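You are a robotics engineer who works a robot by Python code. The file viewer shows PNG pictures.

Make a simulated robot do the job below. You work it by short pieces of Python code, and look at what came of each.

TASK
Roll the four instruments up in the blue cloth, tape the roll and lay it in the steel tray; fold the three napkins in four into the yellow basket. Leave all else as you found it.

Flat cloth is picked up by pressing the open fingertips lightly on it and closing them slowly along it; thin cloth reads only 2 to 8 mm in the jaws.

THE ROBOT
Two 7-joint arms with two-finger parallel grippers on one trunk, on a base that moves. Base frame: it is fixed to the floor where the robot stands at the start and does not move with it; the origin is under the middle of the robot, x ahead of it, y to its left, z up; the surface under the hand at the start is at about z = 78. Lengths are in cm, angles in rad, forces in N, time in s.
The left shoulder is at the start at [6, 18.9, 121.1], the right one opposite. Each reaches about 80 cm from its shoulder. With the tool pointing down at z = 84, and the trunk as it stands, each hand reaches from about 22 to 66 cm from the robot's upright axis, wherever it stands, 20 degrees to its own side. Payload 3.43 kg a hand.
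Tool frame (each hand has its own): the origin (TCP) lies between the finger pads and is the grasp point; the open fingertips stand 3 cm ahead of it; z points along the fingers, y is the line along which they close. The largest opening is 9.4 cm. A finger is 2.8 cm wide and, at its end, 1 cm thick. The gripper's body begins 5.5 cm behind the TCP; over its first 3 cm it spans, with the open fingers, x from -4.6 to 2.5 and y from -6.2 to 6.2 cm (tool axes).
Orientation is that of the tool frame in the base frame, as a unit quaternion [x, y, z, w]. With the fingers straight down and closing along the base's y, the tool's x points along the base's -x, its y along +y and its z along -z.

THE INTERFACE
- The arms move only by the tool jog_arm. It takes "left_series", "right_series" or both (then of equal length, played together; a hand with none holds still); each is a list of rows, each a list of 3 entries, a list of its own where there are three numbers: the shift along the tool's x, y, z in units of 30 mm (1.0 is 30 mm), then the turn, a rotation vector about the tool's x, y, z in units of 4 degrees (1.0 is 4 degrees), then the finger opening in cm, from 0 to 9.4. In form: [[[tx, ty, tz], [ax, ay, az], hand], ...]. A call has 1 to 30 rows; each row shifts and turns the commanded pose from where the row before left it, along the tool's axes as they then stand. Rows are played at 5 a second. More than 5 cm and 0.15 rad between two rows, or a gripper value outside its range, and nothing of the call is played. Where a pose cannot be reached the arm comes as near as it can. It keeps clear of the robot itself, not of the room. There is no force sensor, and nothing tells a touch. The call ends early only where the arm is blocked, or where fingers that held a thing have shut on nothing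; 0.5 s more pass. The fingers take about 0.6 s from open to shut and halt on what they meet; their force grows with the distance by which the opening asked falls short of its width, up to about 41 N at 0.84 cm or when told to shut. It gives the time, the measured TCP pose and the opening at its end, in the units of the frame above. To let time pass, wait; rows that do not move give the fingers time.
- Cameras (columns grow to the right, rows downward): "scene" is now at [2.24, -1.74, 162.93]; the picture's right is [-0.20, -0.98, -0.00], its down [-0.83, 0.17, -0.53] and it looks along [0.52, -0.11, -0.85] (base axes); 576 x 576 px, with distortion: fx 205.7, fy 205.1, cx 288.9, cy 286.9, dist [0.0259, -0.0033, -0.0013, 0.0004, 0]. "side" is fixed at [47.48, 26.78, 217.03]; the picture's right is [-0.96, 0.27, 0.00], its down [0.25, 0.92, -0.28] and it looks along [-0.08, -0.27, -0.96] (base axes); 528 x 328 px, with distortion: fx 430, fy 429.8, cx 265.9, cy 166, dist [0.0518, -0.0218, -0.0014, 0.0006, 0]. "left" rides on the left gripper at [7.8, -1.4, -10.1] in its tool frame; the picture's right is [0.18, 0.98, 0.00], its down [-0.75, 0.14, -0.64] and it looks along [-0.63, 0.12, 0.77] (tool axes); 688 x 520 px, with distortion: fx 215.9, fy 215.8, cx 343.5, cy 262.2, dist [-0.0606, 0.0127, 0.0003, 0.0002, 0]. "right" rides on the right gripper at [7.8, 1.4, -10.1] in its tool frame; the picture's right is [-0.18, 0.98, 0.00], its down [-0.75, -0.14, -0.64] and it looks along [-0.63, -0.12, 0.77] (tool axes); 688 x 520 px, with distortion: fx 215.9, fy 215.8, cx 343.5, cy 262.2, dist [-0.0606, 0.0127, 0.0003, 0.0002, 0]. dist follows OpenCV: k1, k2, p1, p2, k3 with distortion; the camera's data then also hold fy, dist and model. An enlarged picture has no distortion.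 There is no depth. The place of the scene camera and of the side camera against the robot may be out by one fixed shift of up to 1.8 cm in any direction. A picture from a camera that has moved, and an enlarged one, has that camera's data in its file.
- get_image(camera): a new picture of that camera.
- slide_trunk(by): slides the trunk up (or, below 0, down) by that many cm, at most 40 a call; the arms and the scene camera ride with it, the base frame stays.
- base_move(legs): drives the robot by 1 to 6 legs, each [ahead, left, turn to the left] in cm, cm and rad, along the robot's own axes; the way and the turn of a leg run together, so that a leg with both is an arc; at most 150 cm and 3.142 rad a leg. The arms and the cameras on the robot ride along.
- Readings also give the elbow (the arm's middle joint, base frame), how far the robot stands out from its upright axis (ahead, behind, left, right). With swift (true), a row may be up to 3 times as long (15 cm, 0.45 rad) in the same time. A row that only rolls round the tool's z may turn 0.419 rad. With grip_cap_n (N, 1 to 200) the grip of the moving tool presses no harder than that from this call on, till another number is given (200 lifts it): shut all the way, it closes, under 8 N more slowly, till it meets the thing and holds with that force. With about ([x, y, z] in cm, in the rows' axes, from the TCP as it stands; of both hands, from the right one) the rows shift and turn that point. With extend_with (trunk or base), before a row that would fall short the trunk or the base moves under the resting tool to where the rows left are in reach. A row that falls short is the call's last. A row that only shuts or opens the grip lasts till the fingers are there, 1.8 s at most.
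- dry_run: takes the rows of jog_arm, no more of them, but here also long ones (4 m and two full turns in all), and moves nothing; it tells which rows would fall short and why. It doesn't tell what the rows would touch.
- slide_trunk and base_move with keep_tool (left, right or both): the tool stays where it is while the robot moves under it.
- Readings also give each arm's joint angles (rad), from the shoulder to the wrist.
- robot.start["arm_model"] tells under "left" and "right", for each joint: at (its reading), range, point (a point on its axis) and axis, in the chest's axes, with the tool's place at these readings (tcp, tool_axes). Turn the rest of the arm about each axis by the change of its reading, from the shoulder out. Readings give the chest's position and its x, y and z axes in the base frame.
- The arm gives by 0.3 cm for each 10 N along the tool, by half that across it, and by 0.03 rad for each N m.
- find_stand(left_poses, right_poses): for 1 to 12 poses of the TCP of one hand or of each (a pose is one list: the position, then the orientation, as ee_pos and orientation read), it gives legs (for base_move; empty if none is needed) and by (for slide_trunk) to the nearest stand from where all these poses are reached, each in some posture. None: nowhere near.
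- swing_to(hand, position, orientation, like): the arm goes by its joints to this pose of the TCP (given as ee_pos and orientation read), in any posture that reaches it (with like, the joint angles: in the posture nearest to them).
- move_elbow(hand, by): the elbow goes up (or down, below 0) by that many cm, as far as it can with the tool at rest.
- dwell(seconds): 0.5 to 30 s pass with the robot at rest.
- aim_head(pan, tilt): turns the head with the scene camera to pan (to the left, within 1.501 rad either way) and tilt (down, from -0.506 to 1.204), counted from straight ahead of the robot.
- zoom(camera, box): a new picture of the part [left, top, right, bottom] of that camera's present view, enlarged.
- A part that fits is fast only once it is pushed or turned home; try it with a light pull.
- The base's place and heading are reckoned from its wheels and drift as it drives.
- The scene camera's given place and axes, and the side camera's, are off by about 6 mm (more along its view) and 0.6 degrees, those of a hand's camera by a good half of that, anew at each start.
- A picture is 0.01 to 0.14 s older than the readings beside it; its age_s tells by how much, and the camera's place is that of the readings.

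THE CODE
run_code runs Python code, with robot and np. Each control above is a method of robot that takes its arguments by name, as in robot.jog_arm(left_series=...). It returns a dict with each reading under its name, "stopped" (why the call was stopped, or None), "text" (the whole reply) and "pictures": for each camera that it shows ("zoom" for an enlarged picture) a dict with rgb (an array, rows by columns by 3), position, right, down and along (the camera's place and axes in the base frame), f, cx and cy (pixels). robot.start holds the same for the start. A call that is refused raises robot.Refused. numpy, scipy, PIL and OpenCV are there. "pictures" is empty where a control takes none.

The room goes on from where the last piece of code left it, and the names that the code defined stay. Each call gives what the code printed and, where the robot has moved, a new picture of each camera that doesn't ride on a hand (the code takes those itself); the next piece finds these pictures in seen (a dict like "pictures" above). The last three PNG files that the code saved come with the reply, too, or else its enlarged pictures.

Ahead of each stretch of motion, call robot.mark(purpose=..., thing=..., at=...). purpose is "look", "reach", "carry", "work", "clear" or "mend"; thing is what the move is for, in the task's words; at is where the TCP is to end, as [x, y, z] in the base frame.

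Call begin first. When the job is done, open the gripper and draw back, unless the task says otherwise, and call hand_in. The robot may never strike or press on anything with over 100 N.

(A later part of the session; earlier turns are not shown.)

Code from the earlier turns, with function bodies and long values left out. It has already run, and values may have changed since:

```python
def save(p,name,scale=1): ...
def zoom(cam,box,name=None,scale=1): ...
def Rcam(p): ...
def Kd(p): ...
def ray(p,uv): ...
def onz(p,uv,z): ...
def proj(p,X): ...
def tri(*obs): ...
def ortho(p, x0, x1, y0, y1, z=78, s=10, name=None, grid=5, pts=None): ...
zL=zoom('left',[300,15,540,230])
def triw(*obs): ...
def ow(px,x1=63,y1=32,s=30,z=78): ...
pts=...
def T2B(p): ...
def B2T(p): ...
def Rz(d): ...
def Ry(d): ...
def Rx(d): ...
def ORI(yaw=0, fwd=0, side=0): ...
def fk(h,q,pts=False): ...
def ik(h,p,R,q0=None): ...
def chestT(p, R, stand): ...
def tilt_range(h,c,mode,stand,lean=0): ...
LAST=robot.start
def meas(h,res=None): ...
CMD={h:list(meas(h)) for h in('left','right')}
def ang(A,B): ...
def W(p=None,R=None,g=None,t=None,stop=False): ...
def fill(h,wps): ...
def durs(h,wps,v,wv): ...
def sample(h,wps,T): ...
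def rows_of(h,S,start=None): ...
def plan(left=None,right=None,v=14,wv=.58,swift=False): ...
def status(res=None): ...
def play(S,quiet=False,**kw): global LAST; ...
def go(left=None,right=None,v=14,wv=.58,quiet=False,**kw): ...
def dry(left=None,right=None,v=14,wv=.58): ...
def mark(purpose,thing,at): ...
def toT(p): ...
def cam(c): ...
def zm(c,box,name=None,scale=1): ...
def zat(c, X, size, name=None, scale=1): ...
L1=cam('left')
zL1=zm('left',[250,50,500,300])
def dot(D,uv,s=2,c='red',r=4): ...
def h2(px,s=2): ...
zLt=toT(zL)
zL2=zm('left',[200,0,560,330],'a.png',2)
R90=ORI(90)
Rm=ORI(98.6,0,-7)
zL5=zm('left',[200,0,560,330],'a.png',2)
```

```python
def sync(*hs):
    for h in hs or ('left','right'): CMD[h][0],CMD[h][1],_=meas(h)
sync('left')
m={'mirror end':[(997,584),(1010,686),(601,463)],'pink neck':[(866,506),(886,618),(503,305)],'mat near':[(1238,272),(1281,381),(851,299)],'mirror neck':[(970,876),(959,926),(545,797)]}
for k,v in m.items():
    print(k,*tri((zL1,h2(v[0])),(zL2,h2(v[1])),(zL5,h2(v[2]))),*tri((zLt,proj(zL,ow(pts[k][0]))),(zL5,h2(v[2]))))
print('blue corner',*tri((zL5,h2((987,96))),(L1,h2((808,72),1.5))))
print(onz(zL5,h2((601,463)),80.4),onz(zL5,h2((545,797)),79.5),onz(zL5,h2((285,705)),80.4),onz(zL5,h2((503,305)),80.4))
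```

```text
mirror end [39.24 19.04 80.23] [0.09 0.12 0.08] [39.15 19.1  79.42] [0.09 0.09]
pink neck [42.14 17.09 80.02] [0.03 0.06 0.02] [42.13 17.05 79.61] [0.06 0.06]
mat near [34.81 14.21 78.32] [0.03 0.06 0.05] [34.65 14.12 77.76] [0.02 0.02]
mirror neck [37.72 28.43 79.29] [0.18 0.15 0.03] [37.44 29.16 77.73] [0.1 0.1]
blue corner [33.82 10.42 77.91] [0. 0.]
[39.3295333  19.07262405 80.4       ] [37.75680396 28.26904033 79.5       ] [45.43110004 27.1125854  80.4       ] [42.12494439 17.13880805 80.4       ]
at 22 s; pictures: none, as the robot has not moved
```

```python
go(left=[W([38.38,24.45,81.9],t=.8,stop=True),W(g=1.3,t=.4),W(g=0.2,t=.4),W(t=.4)])
zL6=zm('left',[200,0,560,330],'a.png',1)
if 0.6<LAST['left_grip_width']<1.3:
    mark('carry','mirror instrument',[53.6,-4.5,82.8])
    go(left=[W([39,24,86],t=.6),W([52.5,-2.5,86.5],R90),W([53.6,-4.5,83.4],t=.8)])
    zL7=zm('left',[200,0,560,330],'b.png',2)
    zat('scene',[53,-4,79],24,'c.png',1.5)
```

```text
l p [38.43 24.44 81.96] err [ 0.05 -0.01  0.06] aerr 0.004 g 0.89 q [0.07 0.81 0.77 1.37 0.54 0.24 0.98] elb [ 30.  25. 128.]
r p [ 35.83 -20.81 105.93] err [-0.01  0.01  0.02] aerr 0.000 g 9.41 q [ 0.25 -0.06  0.65  2.03 -0.    0.52 -0.25] elb [ 19. -19. 148.]
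t 24.6 stopped None base [-0.04, 0.07, -0.003] chest [0.17, -0.02, 121.07]
l p [53.74 -4.55 83.49] err [ 0.14 -0.05  0.09] aerr 0.001 g 0.89 q [-0.58  1.57  0.03  0.59  0.    0.95  2.02] elb [ 32.   6. 117.]
r p [ 35.86 -20.93 105.89] err [ 0.02 -0.11 -0.02] aerr 0.002 g 9.41 q [ 0.24 -0.06  0.65  2.03 -0.    0.52 -0.25] elb [ 19. -19. 148.]
t 29.2 stopped None base [-0.04, 0.07, -0.003] chest [0.19, -0.15, 121.07]
at 29 s; pictures: scene, side, a.png, b.png, c.png
```

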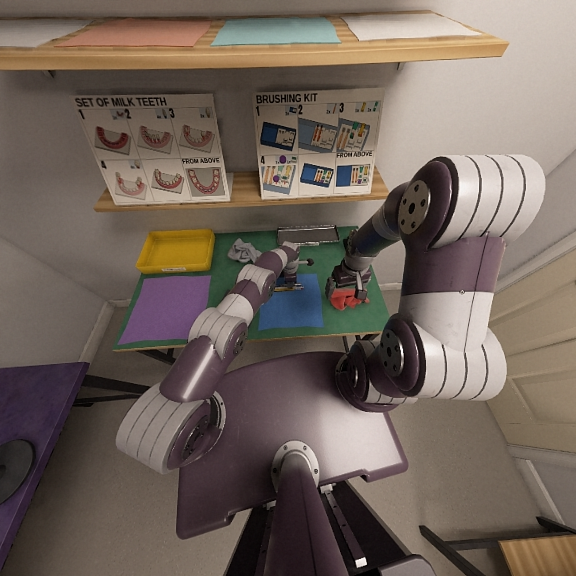

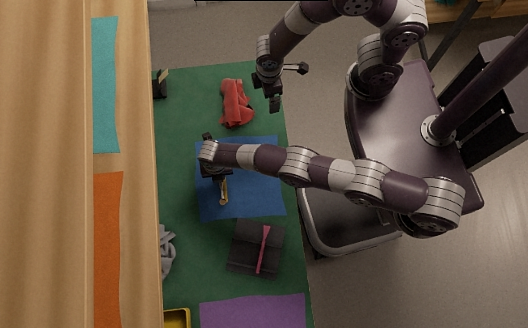

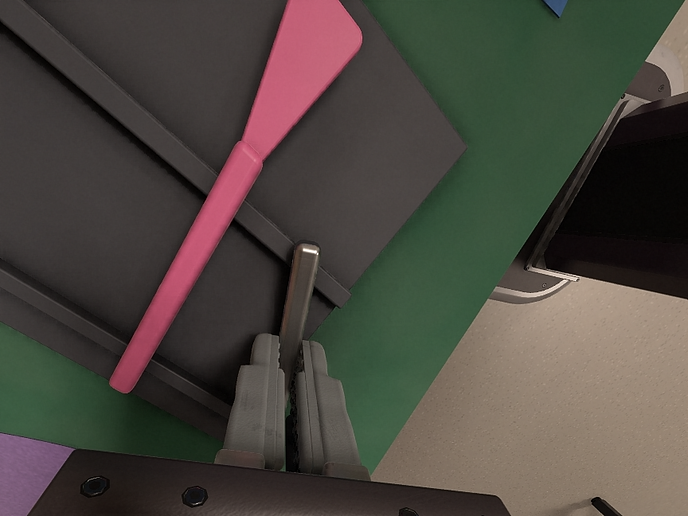

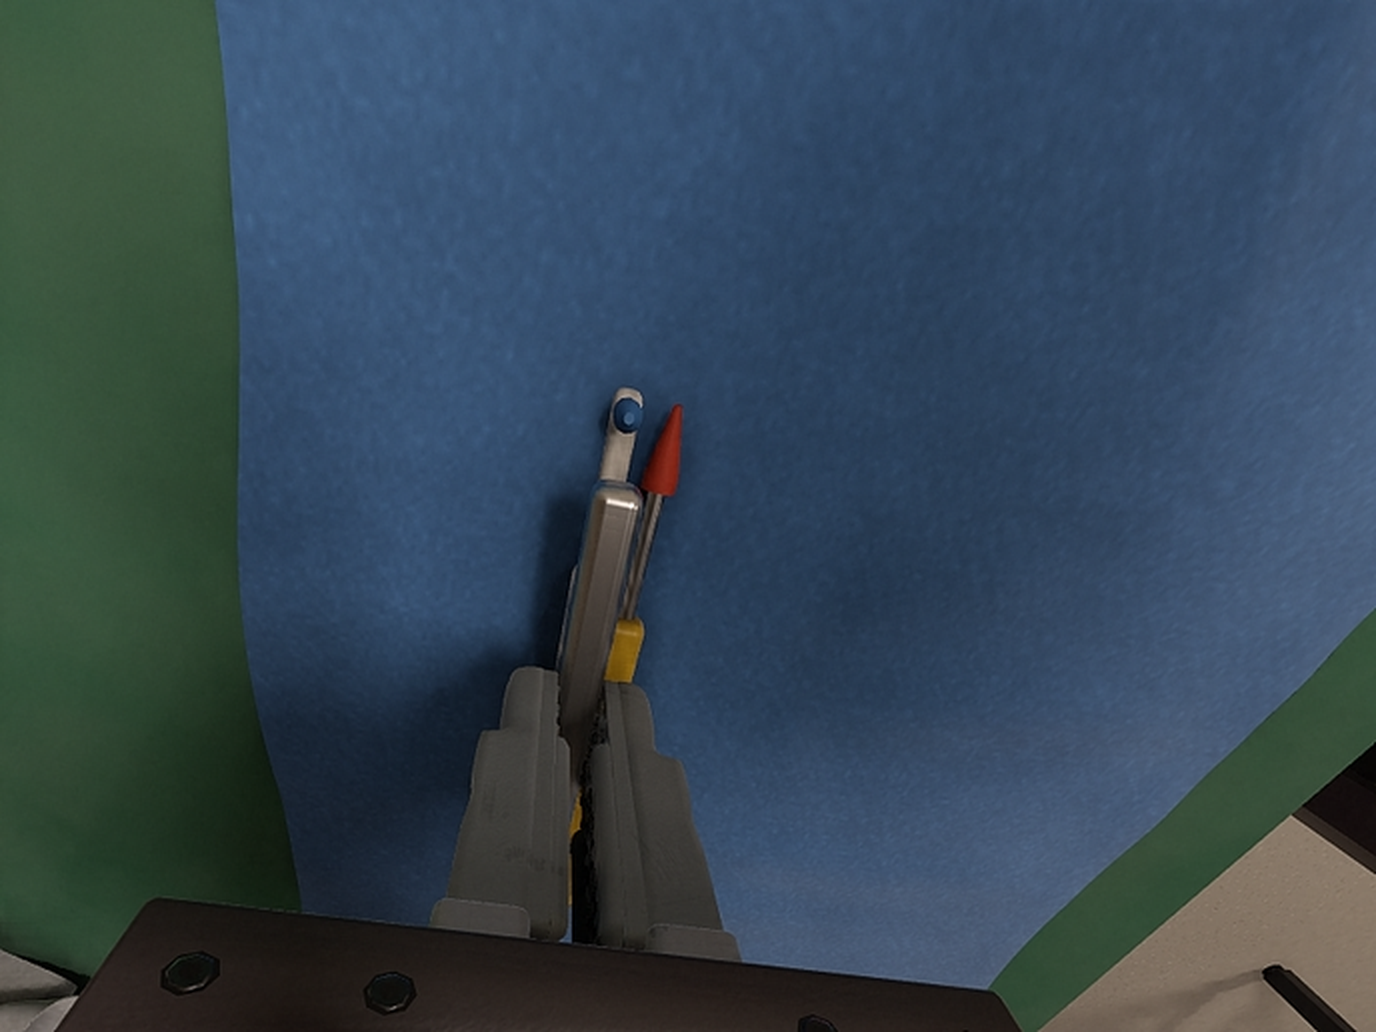

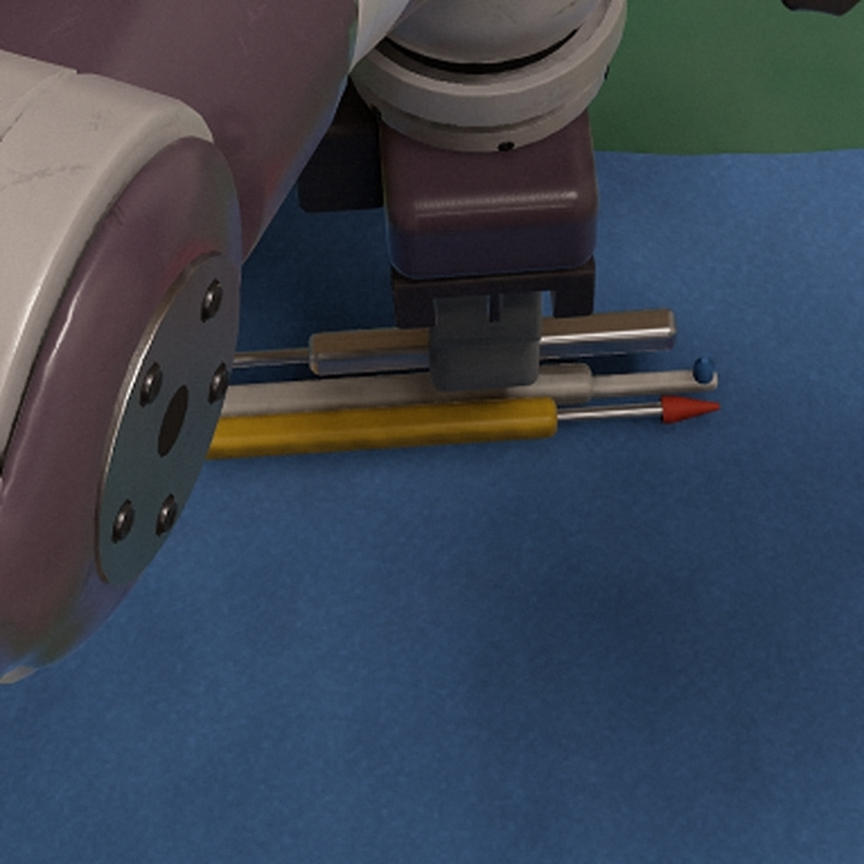

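```python
go(left=[W([53.5,-4.2,82.55],t=.6,stop=True),W(t=.2),W(g=1.9,t=.4),W(t=.2)])
zm('left',[200,0,560,330],'b.png',1)
Rk=ORI(71.6)
mark('reach','pink instrument',[43.5,21.1,82.6])
go(left=[W([53.3,-3.8,86],t=.6),W([44.3,19.0,87],Rk,3.2),W([43.5,21.1,85],t=.6)])
zL8=zm('left',[200,0,560,330],'a.png',1)
zat('scene',[53,-4,79],24,'c.png',1.5)
print(onz(zL8,(300,450),80.1))
```

```text
l p [53.63 -4.16 82.65] err [0.13 0.04 0.1 ] aerr 0.006 g 1.88 q [-0.58  1.58  0.04  0.59 -0.    0.92  2.02] elb [ 32.   6. 117.]
r p [ 35.86 -20.92 105.89] err [ 0.01 -0.1  -0.02] aerr 0.002 g 9.41 q [ 0.24 -0.06  0.65  2.03 -0.    0.52 -0.25] elb [ 19. -19. 148.]
t 31.5 stopped None base [-0.04, 0.07, -0.003] chest [0.19, -0.15, 121.07]
l p [43.48 21.06 85.02] err [-0.02 -0.04  0.02] aerr 0.003 g 3.07 q [-0.1   0.88  0.53  1.42 -0.    0.31  1.22] elb [ 32.  21. 130.]
r p [ 35.85 -20.83 105.93] err [ 0.01 -0.01  0.02] aerr 0.000 g 9.41 q [ 0.25 -0.06  0.65  2.03 -0.    0.52 -0.25] elb [ 19. -19. 148.]
t 35.6 stopped None base [-0.04, 0.07, -0.003] chest [0.2, -0.04, 121.08]
[43.75409966 29.36921211 80.1       ]
at 36 s; pictures: scene, side, b.png, a.png, c.png
```

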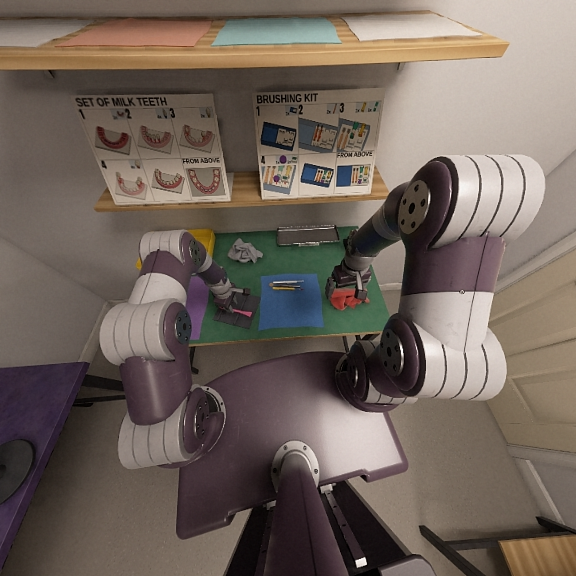

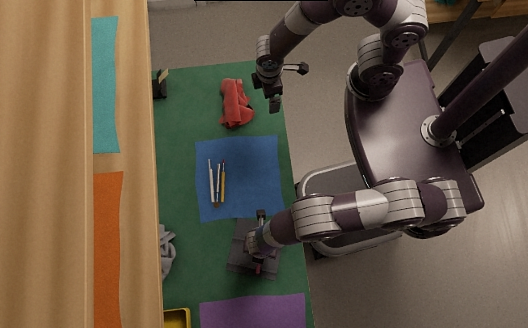

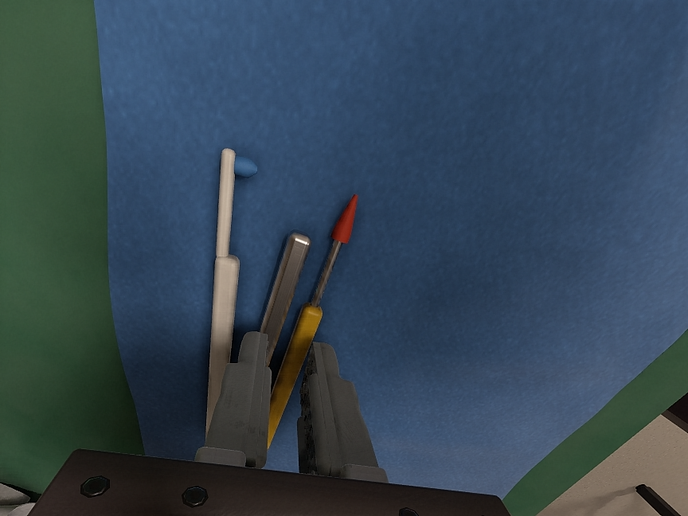

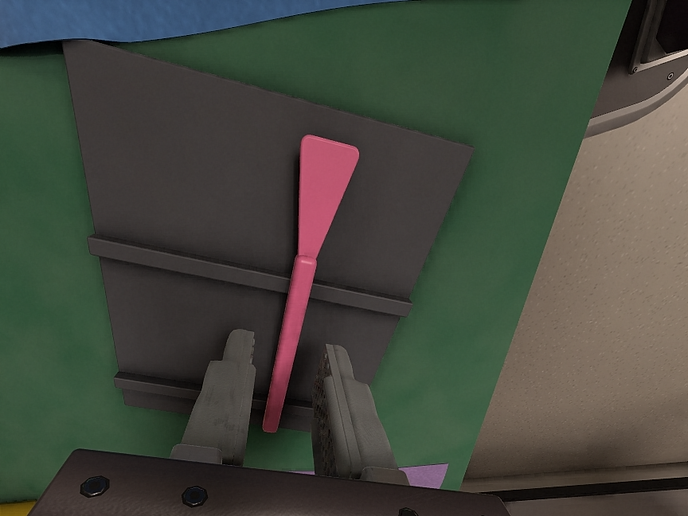

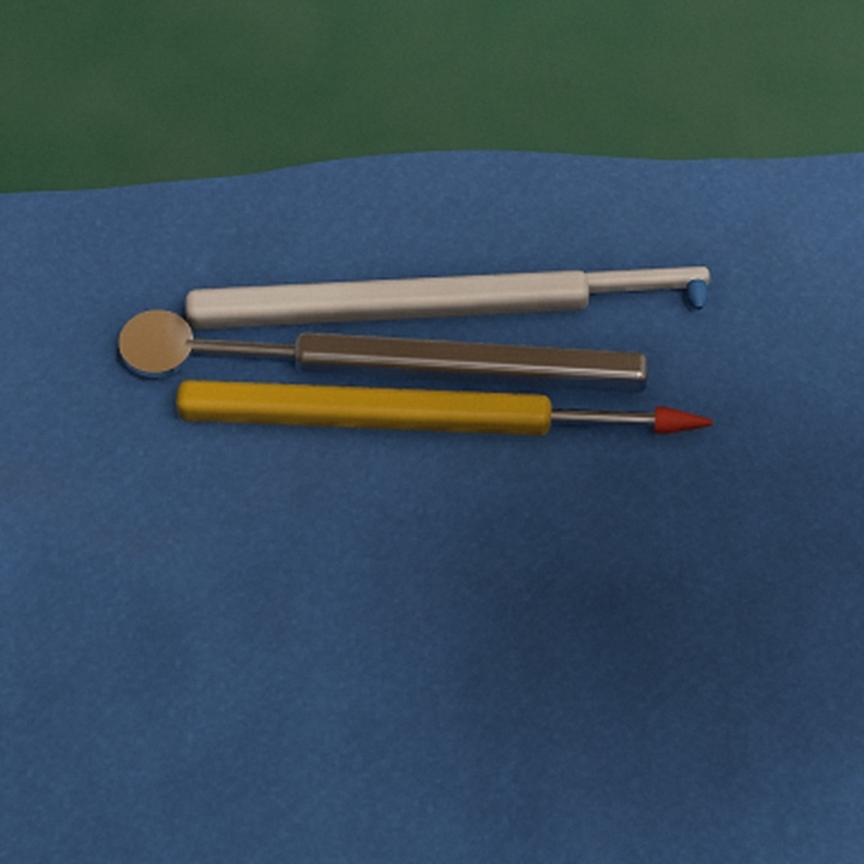

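```python
go(left=[W([43.5,21.1,82.45],t=.6,stop=True),W(g=1.3,t=.4),W(g=0.1,t=.4),W(t=.4)],quiet=True)
print(LAST['left_grip_width'])
if 0.5<LAST['left_grip_width']<1.3:
    mark('carry','pink instrument',[53.4,-3.0,82.6])
    go(left=[W([44,20.3,86],t=.6),W([52.6,-1.3,86.3],R90),W([53.4,-3.0,83.6],t=.8)])
    zL9=zm('left',[200,0,560,330],'b.png',2)
    ortho(zL9,45,65,-20,10,z=79.2,s=35,name='a.png',grid=1)
```

```text
0.86
l p [53.52 -3.03 83.68] err [ 0.12 -0.03  0.08] aerr 0.004 g 0.86 q [-0.56  1.49  0.1   0.66  0.    0.89  1.99] elb [ 32.   7. 119.]
r p [ 35.85 -20.89 105.91] err [ 0.01 -0.07  0.  ] aerr 0.002 g 9.41 q [ 0.25 -0.06  0.65  2.03 -0.    0.52 -0.25] elb [ 19. -19. 148.]
t 42.1 stopped None base [-0.04, 0.07, -0.003] chest [0.21, -0.12, 121.07]
at 42 s; pictures: scene, side, b.png, a.png
```

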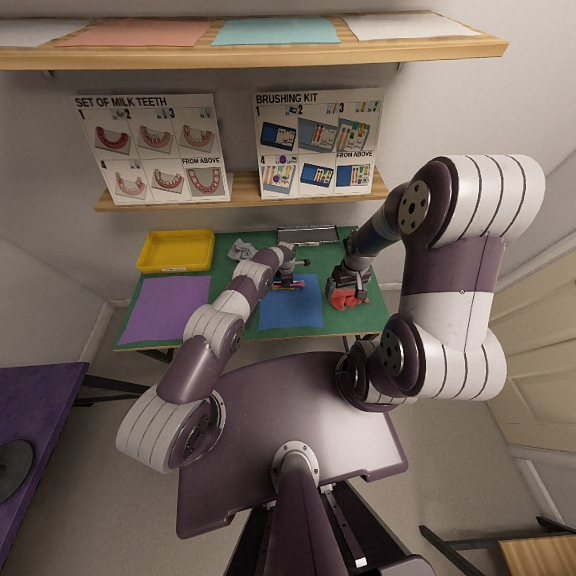

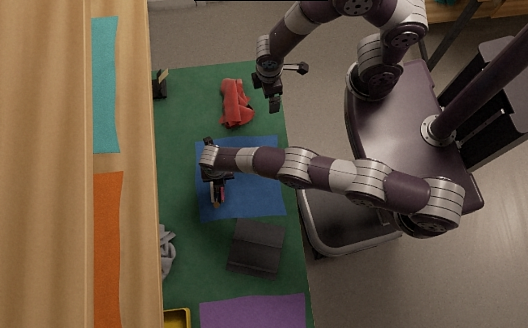

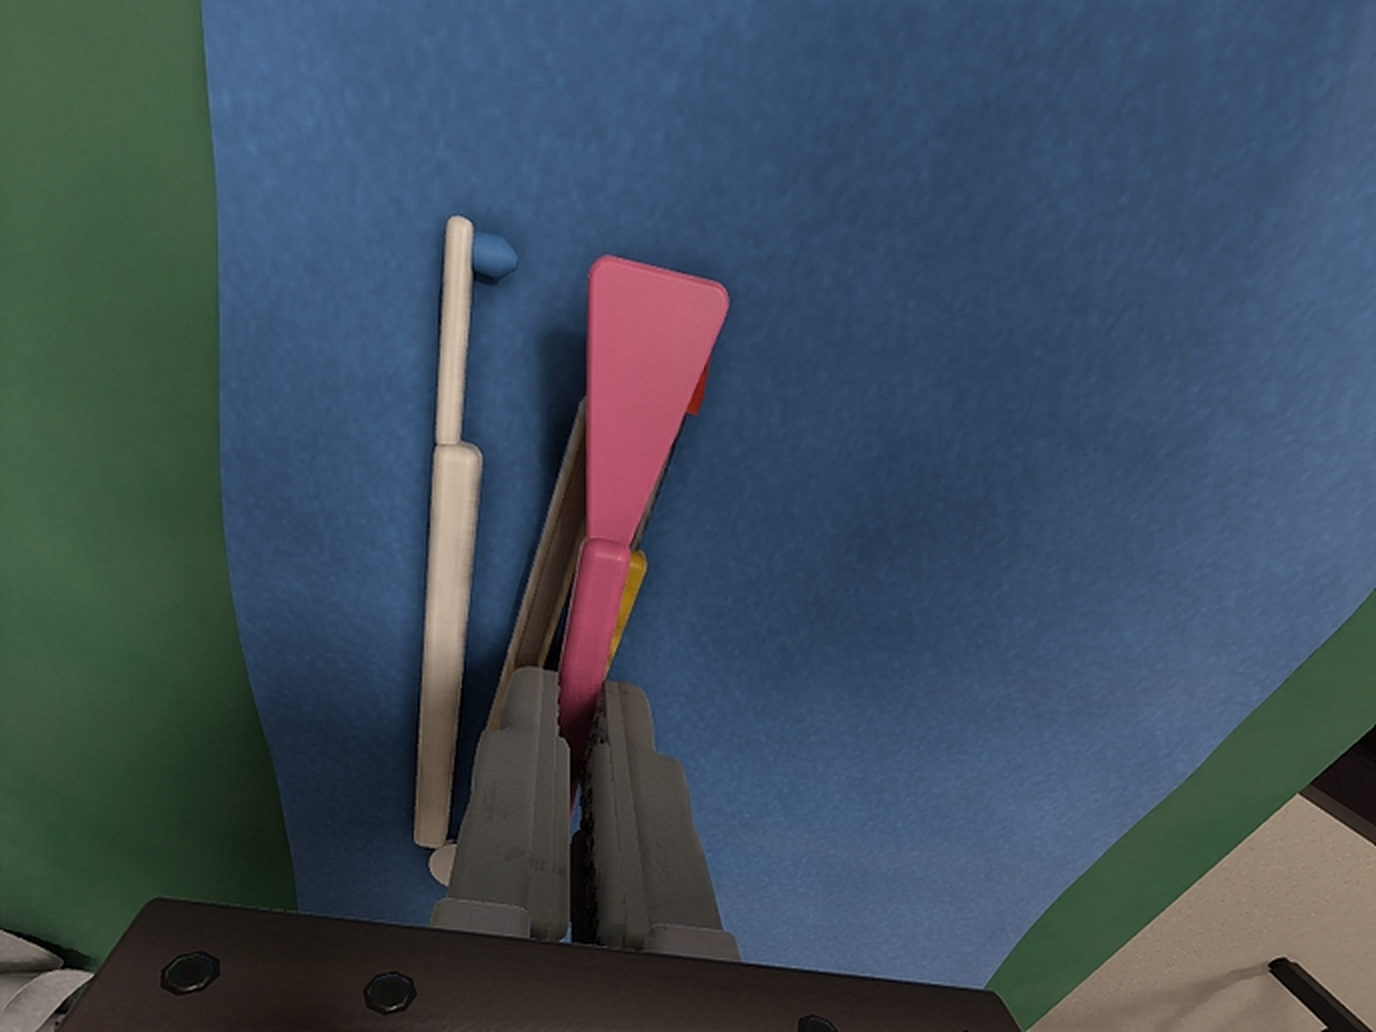

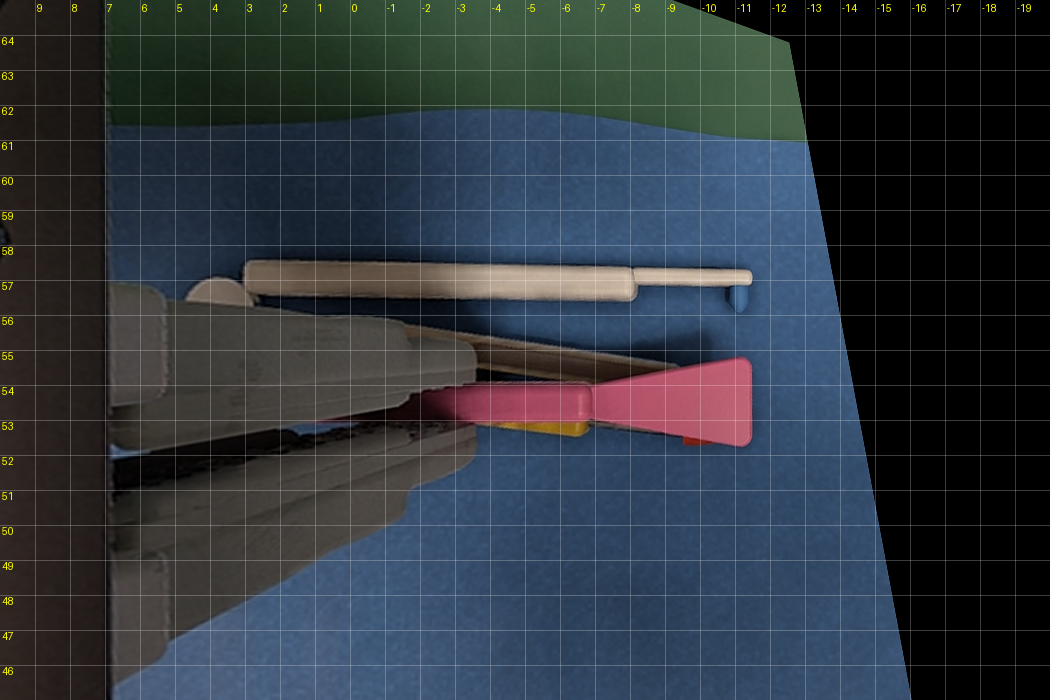

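```python
go(left=[W([54.1,-3.0,82.75],ORI(84),t=.6,stop=True),W(g=2.2,t=.4),W(t=.2)],quiet=True)
zm('left',[200,0,560,330],'a.png',1)
mark('work','four instruments',[52.9,-3.2,81.7])
go(left=[W([54.7,-3.2,82.9],ORI(88),7.4,t=.6,stop=True),W([54.8,-3.2,81.7],t=.6,stop=True),W([52.9,-3.2,81.7],R90,3.4,t=1.4),W(t=.2)])
zL9=zm('left',[200,0,560,330],'b.png',2)
```

```text
l p [54.71 -3.13 82.09] err [1.81 0.07 0.39] aerr 0.037 g 7.39 q [-0.55  1.68 -0.08  0.56 -0.    0.96  1.95] elb [ 32.   7. 115.]
r p [ 35.84 -20.9  105.91] err [ 0.   -0.08  0.  ] aerr 0.002 g 9.41 q [ 0.25 -0.04  0.62  2.05 -0.    0.51 -0.25] elb [ 19. -19. 148.]
t 45.4 stopped None base [-0.04, 0.07, -0.003] chest [0.2, -0.13, 121.05]
at 45 s; pictures: scene, side, a.png, b.png
```

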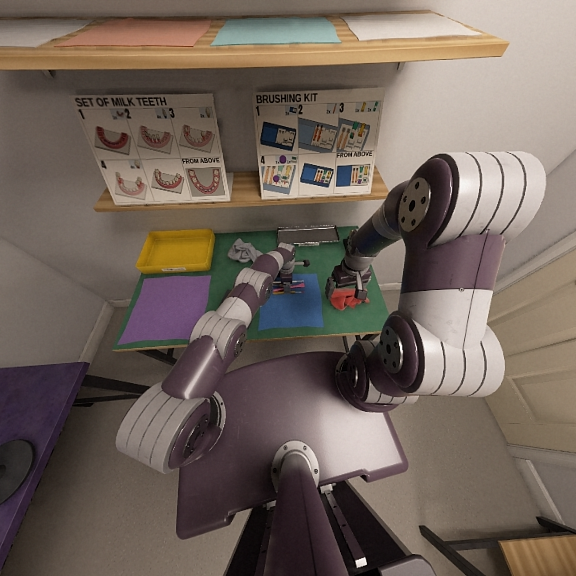

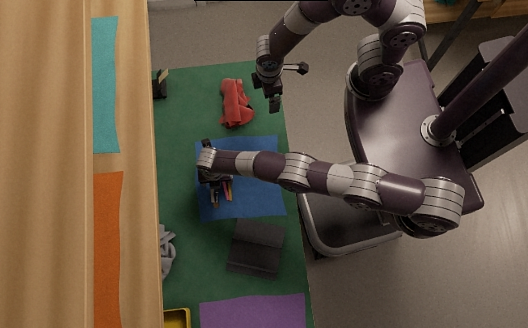

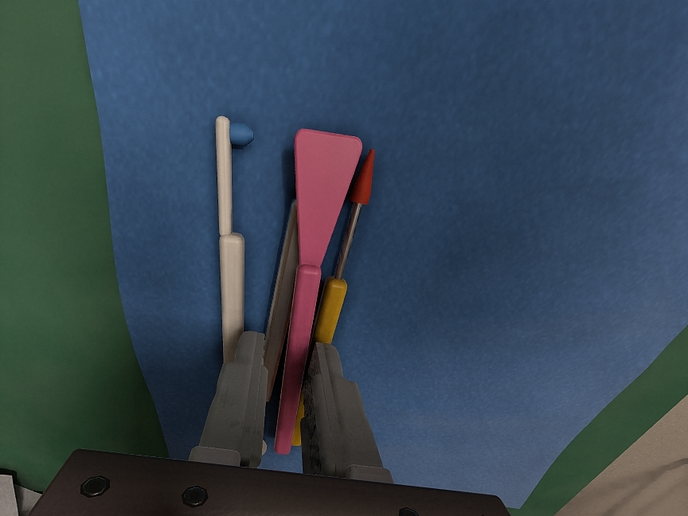

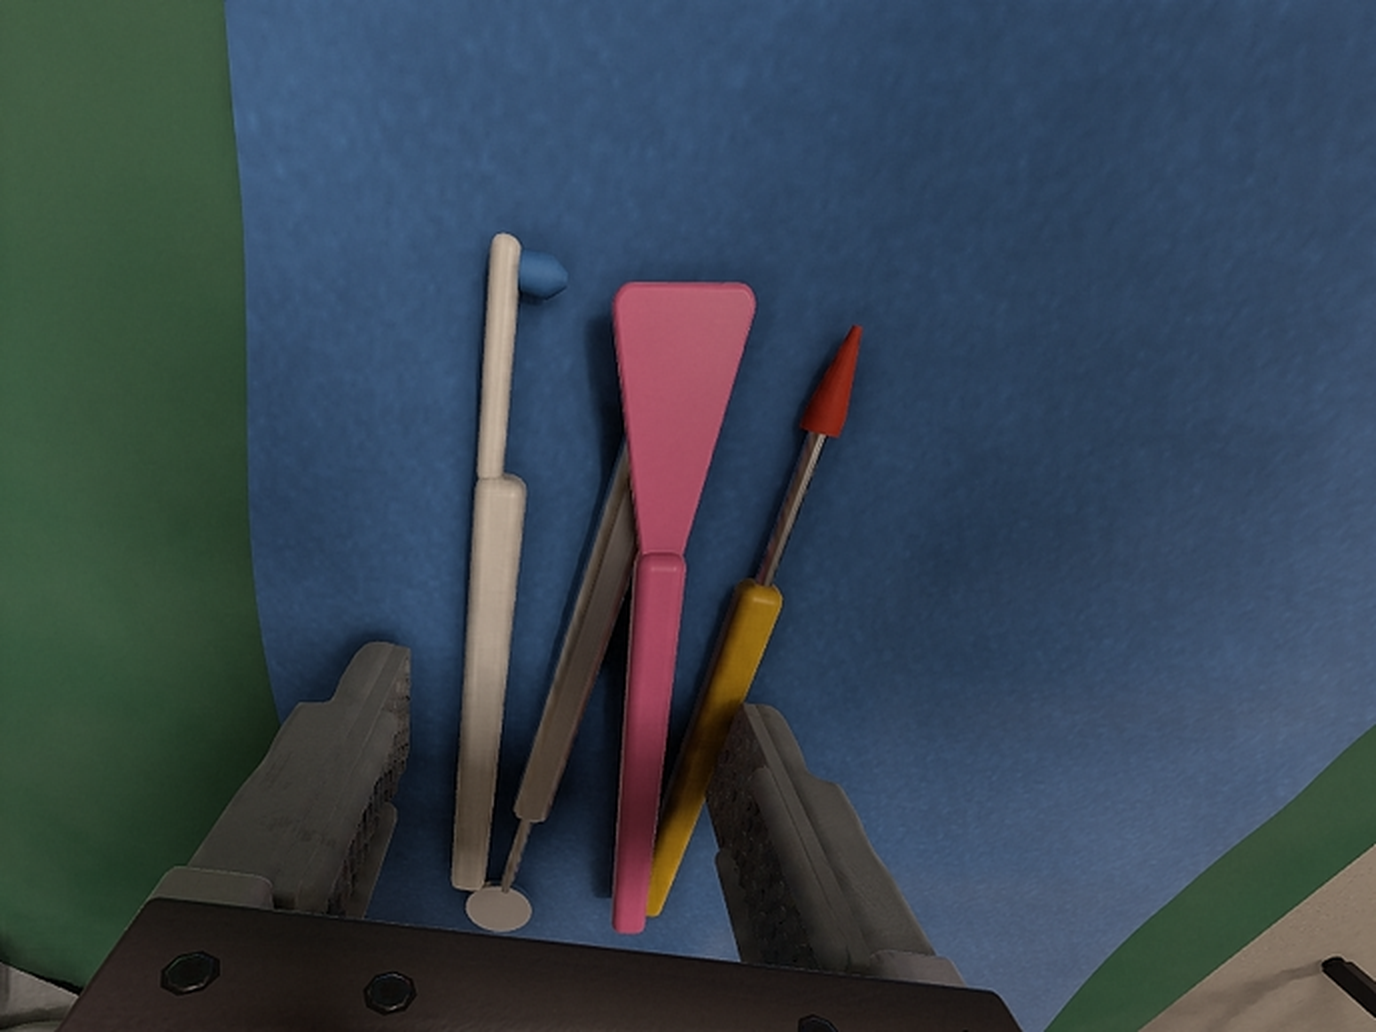

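```python
print(LAST['text']);print(LAST.keys())
sync('left');CMD['left'][2]=7.4
dry(left=[W([54.5,-3.2,81.8],t=.6,stop=True),W([52.7,-3.2,81.8],R90,3.4,t=1.4)])
```

```text
t: 45.4
left_ee_pos: [53.76, -10.62, 82.09]
left_orientation: [-0.643, 0.766, -0.004, 0.002]
left_grip_width: 7.39
left_joint angles: [-0.553, 1.684, -0.075, 0.565, -0.002, 0.956, 1.953]
left_elbow: [32.8, 2.31, 115.3]
left hand out of reach, approached as far as the arm can: row 6 (row 6: joint 6 at its end (1 is at the shoulder); short by 0.4 cm and 0.0 rad)
right_ee_pos: [32.63, -25.63, 105.91]
right_orientation: [-0.002, 1.0, 0.0, 0.001]
right_grip_width: 9.41
right_joint angles: [0.246, -0.04, 0.616, 2.053, -0.002, 0.51, -0.248]
right_elbow: [16.61, -21.5, 148.41]
left joints allow a turn about the tool's z of: [4.887, -1.047]
trunk travel left (down, up): [-78.3, 20.7]
robot x, y, heading: [-0.04, 0.07, -0.003]
stands out: [60.0, 23.0, 28.0, 32.0]
chest position: [0.2, -0.13, 121.05]
chest axes: [[1.0, 0.0, -0.0016], [0.0, 1.0, 0.0011], [0.0016, -0.0011, 1.0]]
head pan, tilt: [-0.204, 1.012]
dict_keys(['stopped', 'text', 't', 'left_ee_pos', 'left_orientation', 'left_grip_width', 'left_joint angles', 'left_elbow', 'left hand out of reach, approached as far as the arm can', 'right_ee_pos', 'right_orientation', 'right_grip_width', 'right_joint angles', 'right_elbow', "left joints allow a turn about the tool's z of", 'trunk travel left (down, up)', 'robot x, y, heading', 'stands out', 'chest position', 'chest axes', 'head pan, tilt', 'pictures'])
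10 rows; every row is in reach
at 48 s; pictures: scene, side
```

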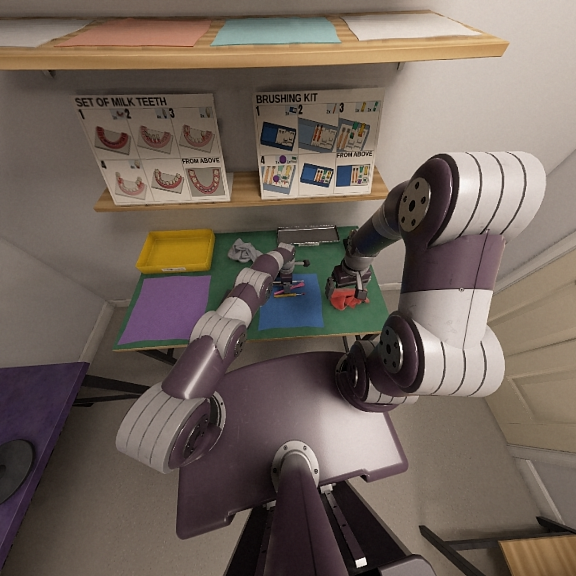

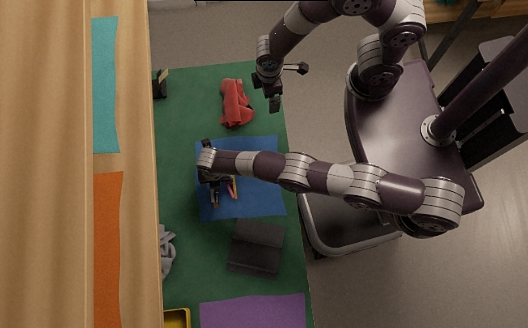

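```python
zL9=zm('left',[200,0,560,330],'b.png',1.5)
ortho(zL9,45,65,-20,10,z=79.2,s=35,name='a.png',grid=1)
zat('scene',[53,-4,79],24,'c.png',1.5)
```

```text
at 48 s; pictures: b.png, a.png, c.png
```

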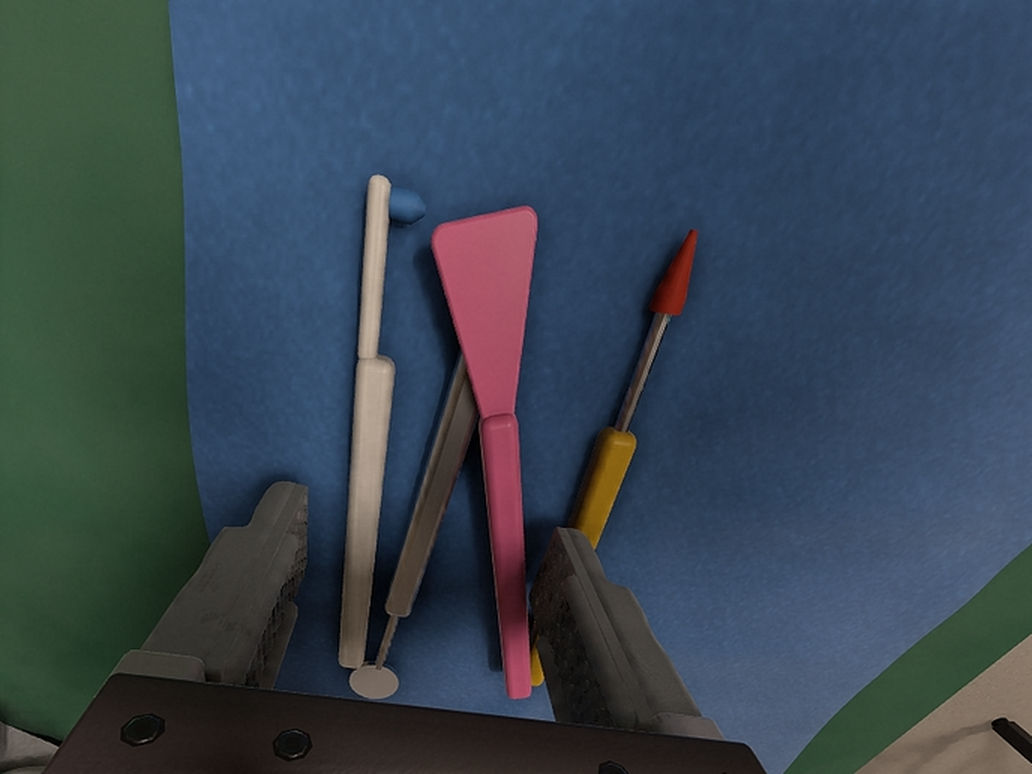

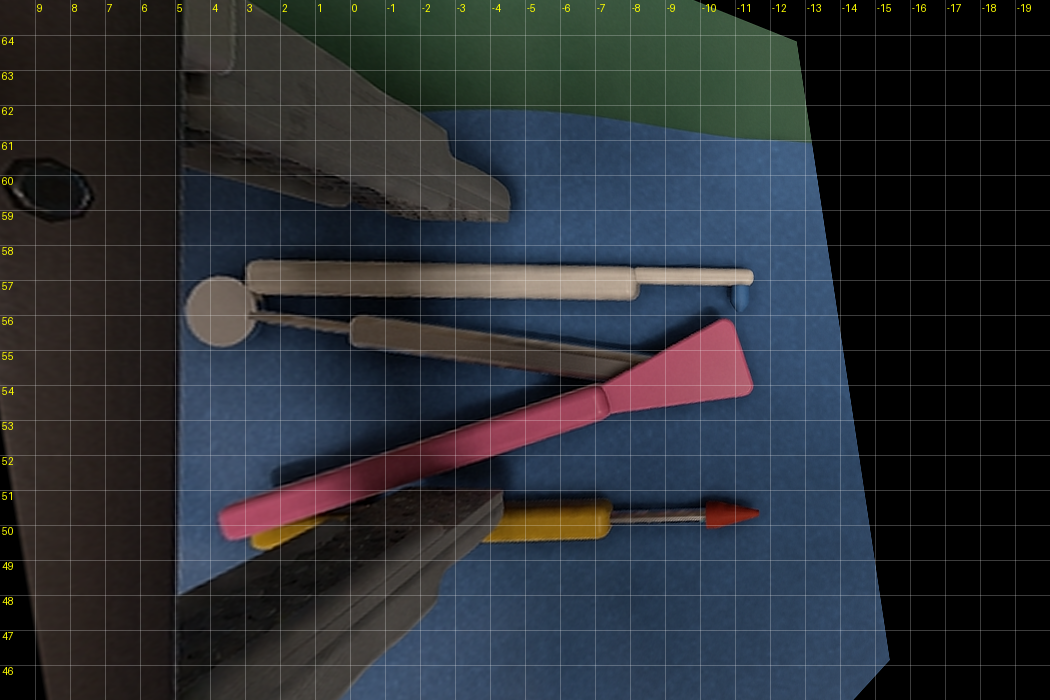

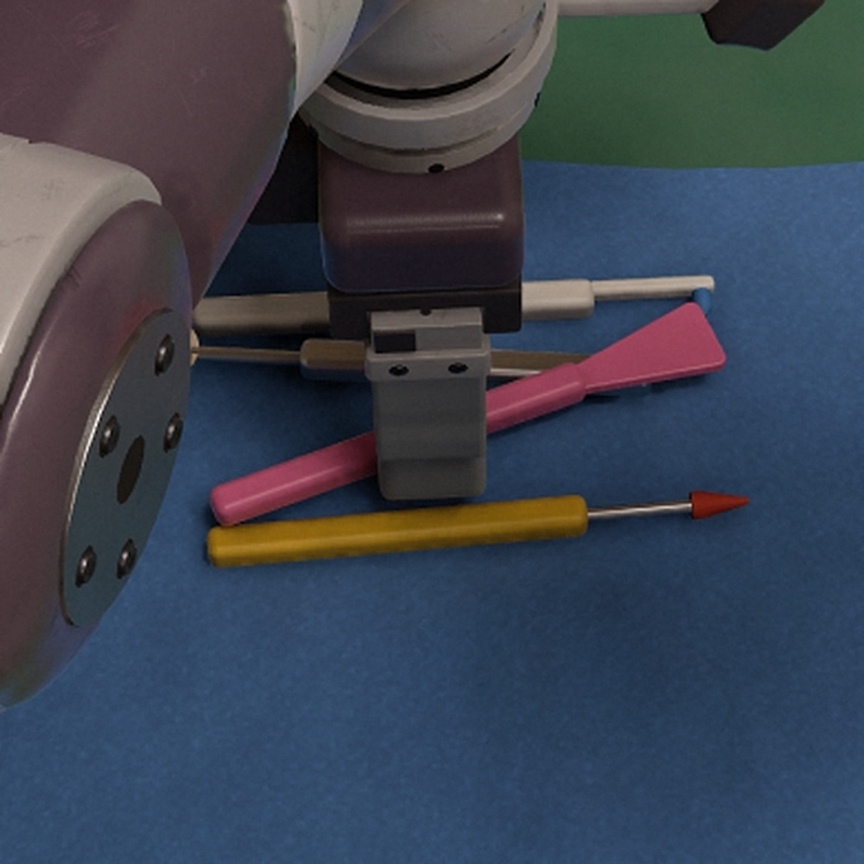

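```python
def play(S,quiet=False,**kw):
    global LAST
    n=len(next(iter(S.values())));nc=int(np.ceil(n/30));cuts=np.linspace(0,n,nc+1).round().astype(int)
    for a,b in zip(cuts[:-1],cuts[1:]):
        res=robot.jog_arm(**{h+'_series':rows_of(h,S[h][a:b]) for h in S},**kw);LAST=res
        for h in S: CMD[h]=list(S[h][b-1])
        odd=[k for k in res if 'out of reach' in k or 'block' in k]
        if res['stopped'] or odd:
            print('STOPPED rows',a,b,res['stopped'],[(k,res[k]) for k in odd]);status()
            for h in S: CMD[h]=list(meas(h))
            raise RuntimeError('stopped')
    if not quiet: status()
    return res
wp=[W([54.3,-3.2,83.0],t=.4),W([53.45,-3.2,83.0],R90,9.4,t=.4),W([53.45,-3.2,81.5],t=.6,stop=True),W([52.3,-3.2,81.5],None,3.9,t=1.8),W(t=.2)]
r_=dry(left=wp)
if 'every row' in r_['text']:
    mark('mend','four instruments',[52.3,-3.2,81.5])
    go(left=wp)
    zL9=zm('left',[200,0,560,330],'b.png',1.5)
    zat('scene',[53,-4,79],24,'c.png',1.5)
```

```text
17 rows; every row is in reach
l p [52.3  -3.18 81.64] err [0.   0.02 0.14] aerr 0.003 g 3.86 q [-0.57  1.53  0.04  0.76 -0.    0.81  2.01] elb [ 32.   6. 118.]
r p [ 35.84 -20.9  105.91] err [ 0.   -0.08  0.  ] aerr 0.002 g 9.41 q [ 0.24 -0.04  0.62  2.05 -0.    0.51 -0.25] elb [ 19. -19. 148.]
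t 52.2 stopped None base [-0.04, 0.07, -0.003] chest [0.17, -0.12, 121.05]
at 53 s; pictures: scene, side, b.png, c.png
```

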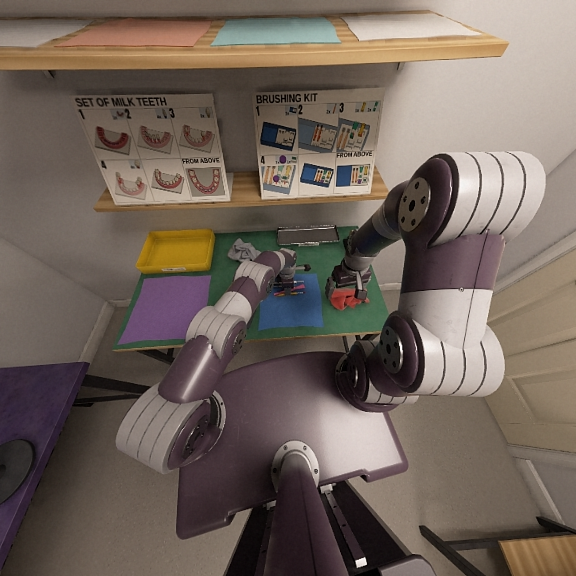

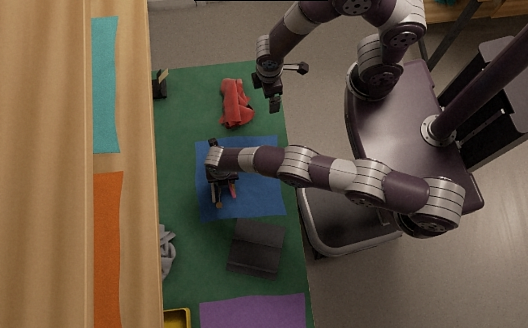

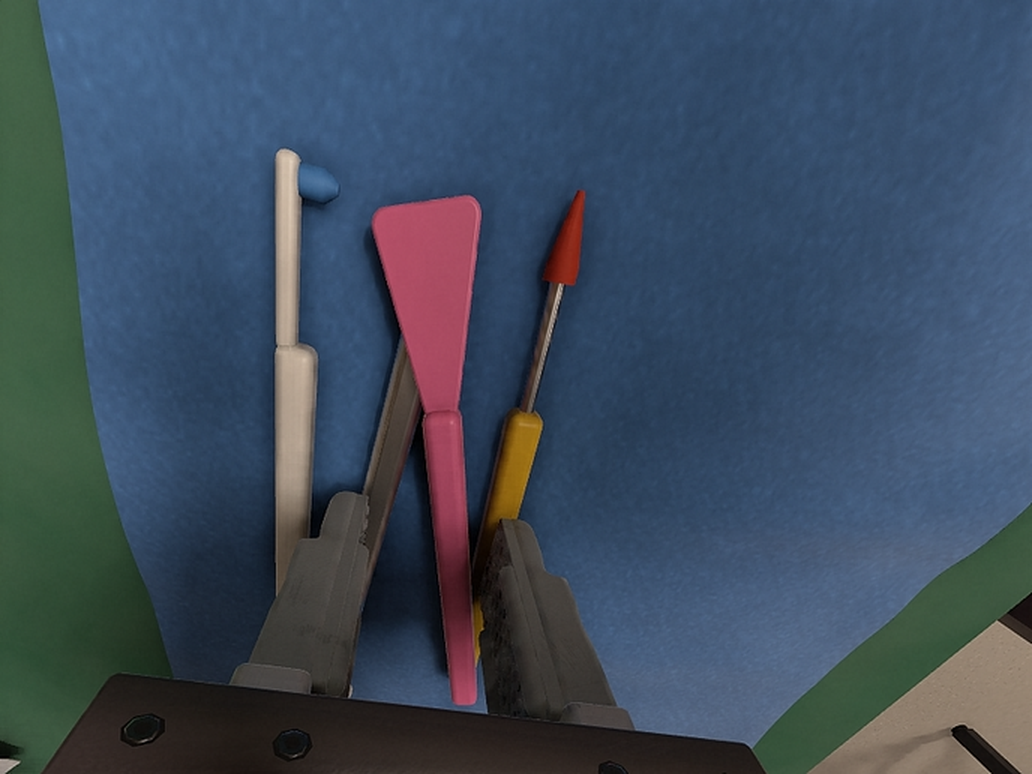

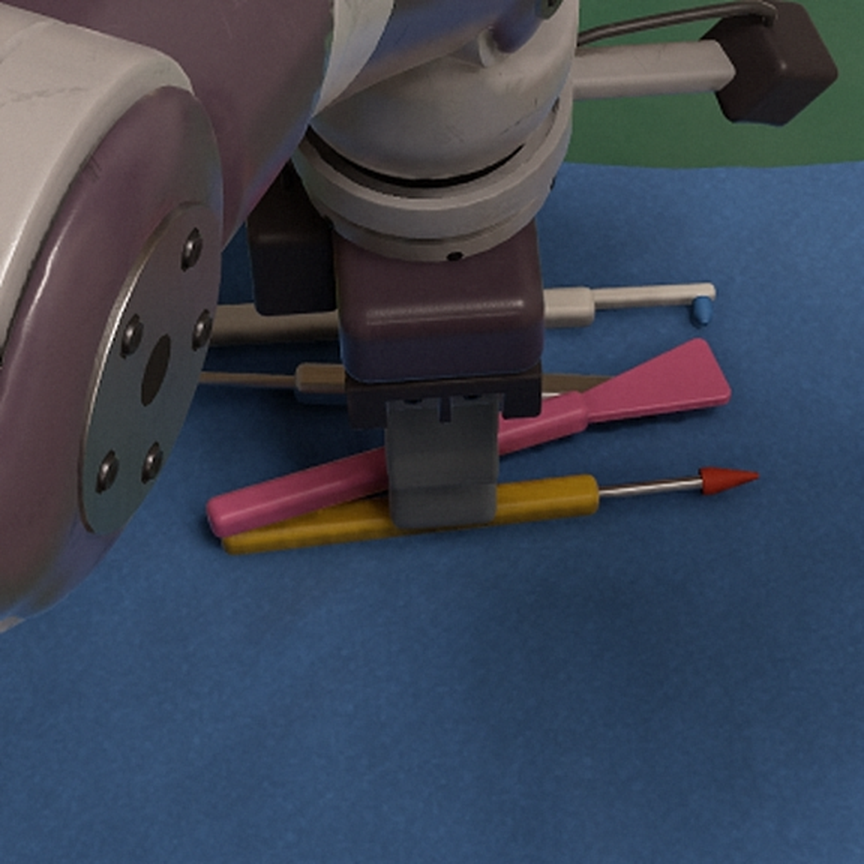

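```python
wp=[W([52.5,-3.2,82.4],t=.4),W([53.6,-3.2,82.4],R90,9.0,t=.6),W([53.6,-3.2,80.95],t=.6,stop=True),W([52.4,-3.2,80.95],None,3.6,t=1.8),W(t=.2)]
r_=dry(left=wp)
if 'every row' in r_['text']:
    mark('mend','four instruments',[52.4,-3.2,81.0])
    go(left=wp)
    zL9=zm('left',[200,0,560,330],'b.png',1.5)
    zat('scene',[53,-4,79],24,'c.png',1.5)
```

```text
18 rows; every row is in reach
l p [52.57 -3.25 81.58] err [ 0.17 -0.05  0.63] aerr 0.006 g 3.63 q [-0.57  1.56  0.02  0.72  0.    0.85  2.  ] elb [ 32.   6. 118.]
r p [ 35.85 -20.87 105.92] err [ 0.01 -0.05  0.01] aerr 0.000 g 9.41 q [ 0.24 -0.04  0.62  2.05 -0.    0.51 -0.25] elb [ 19. -19. 148.]
t 57.1 stopped None base [-0.03, 0.07, -0.003] chest [0.14, -0.1, 121.05]
at 58 s; pictures: scene, side, b.png, c.png
```

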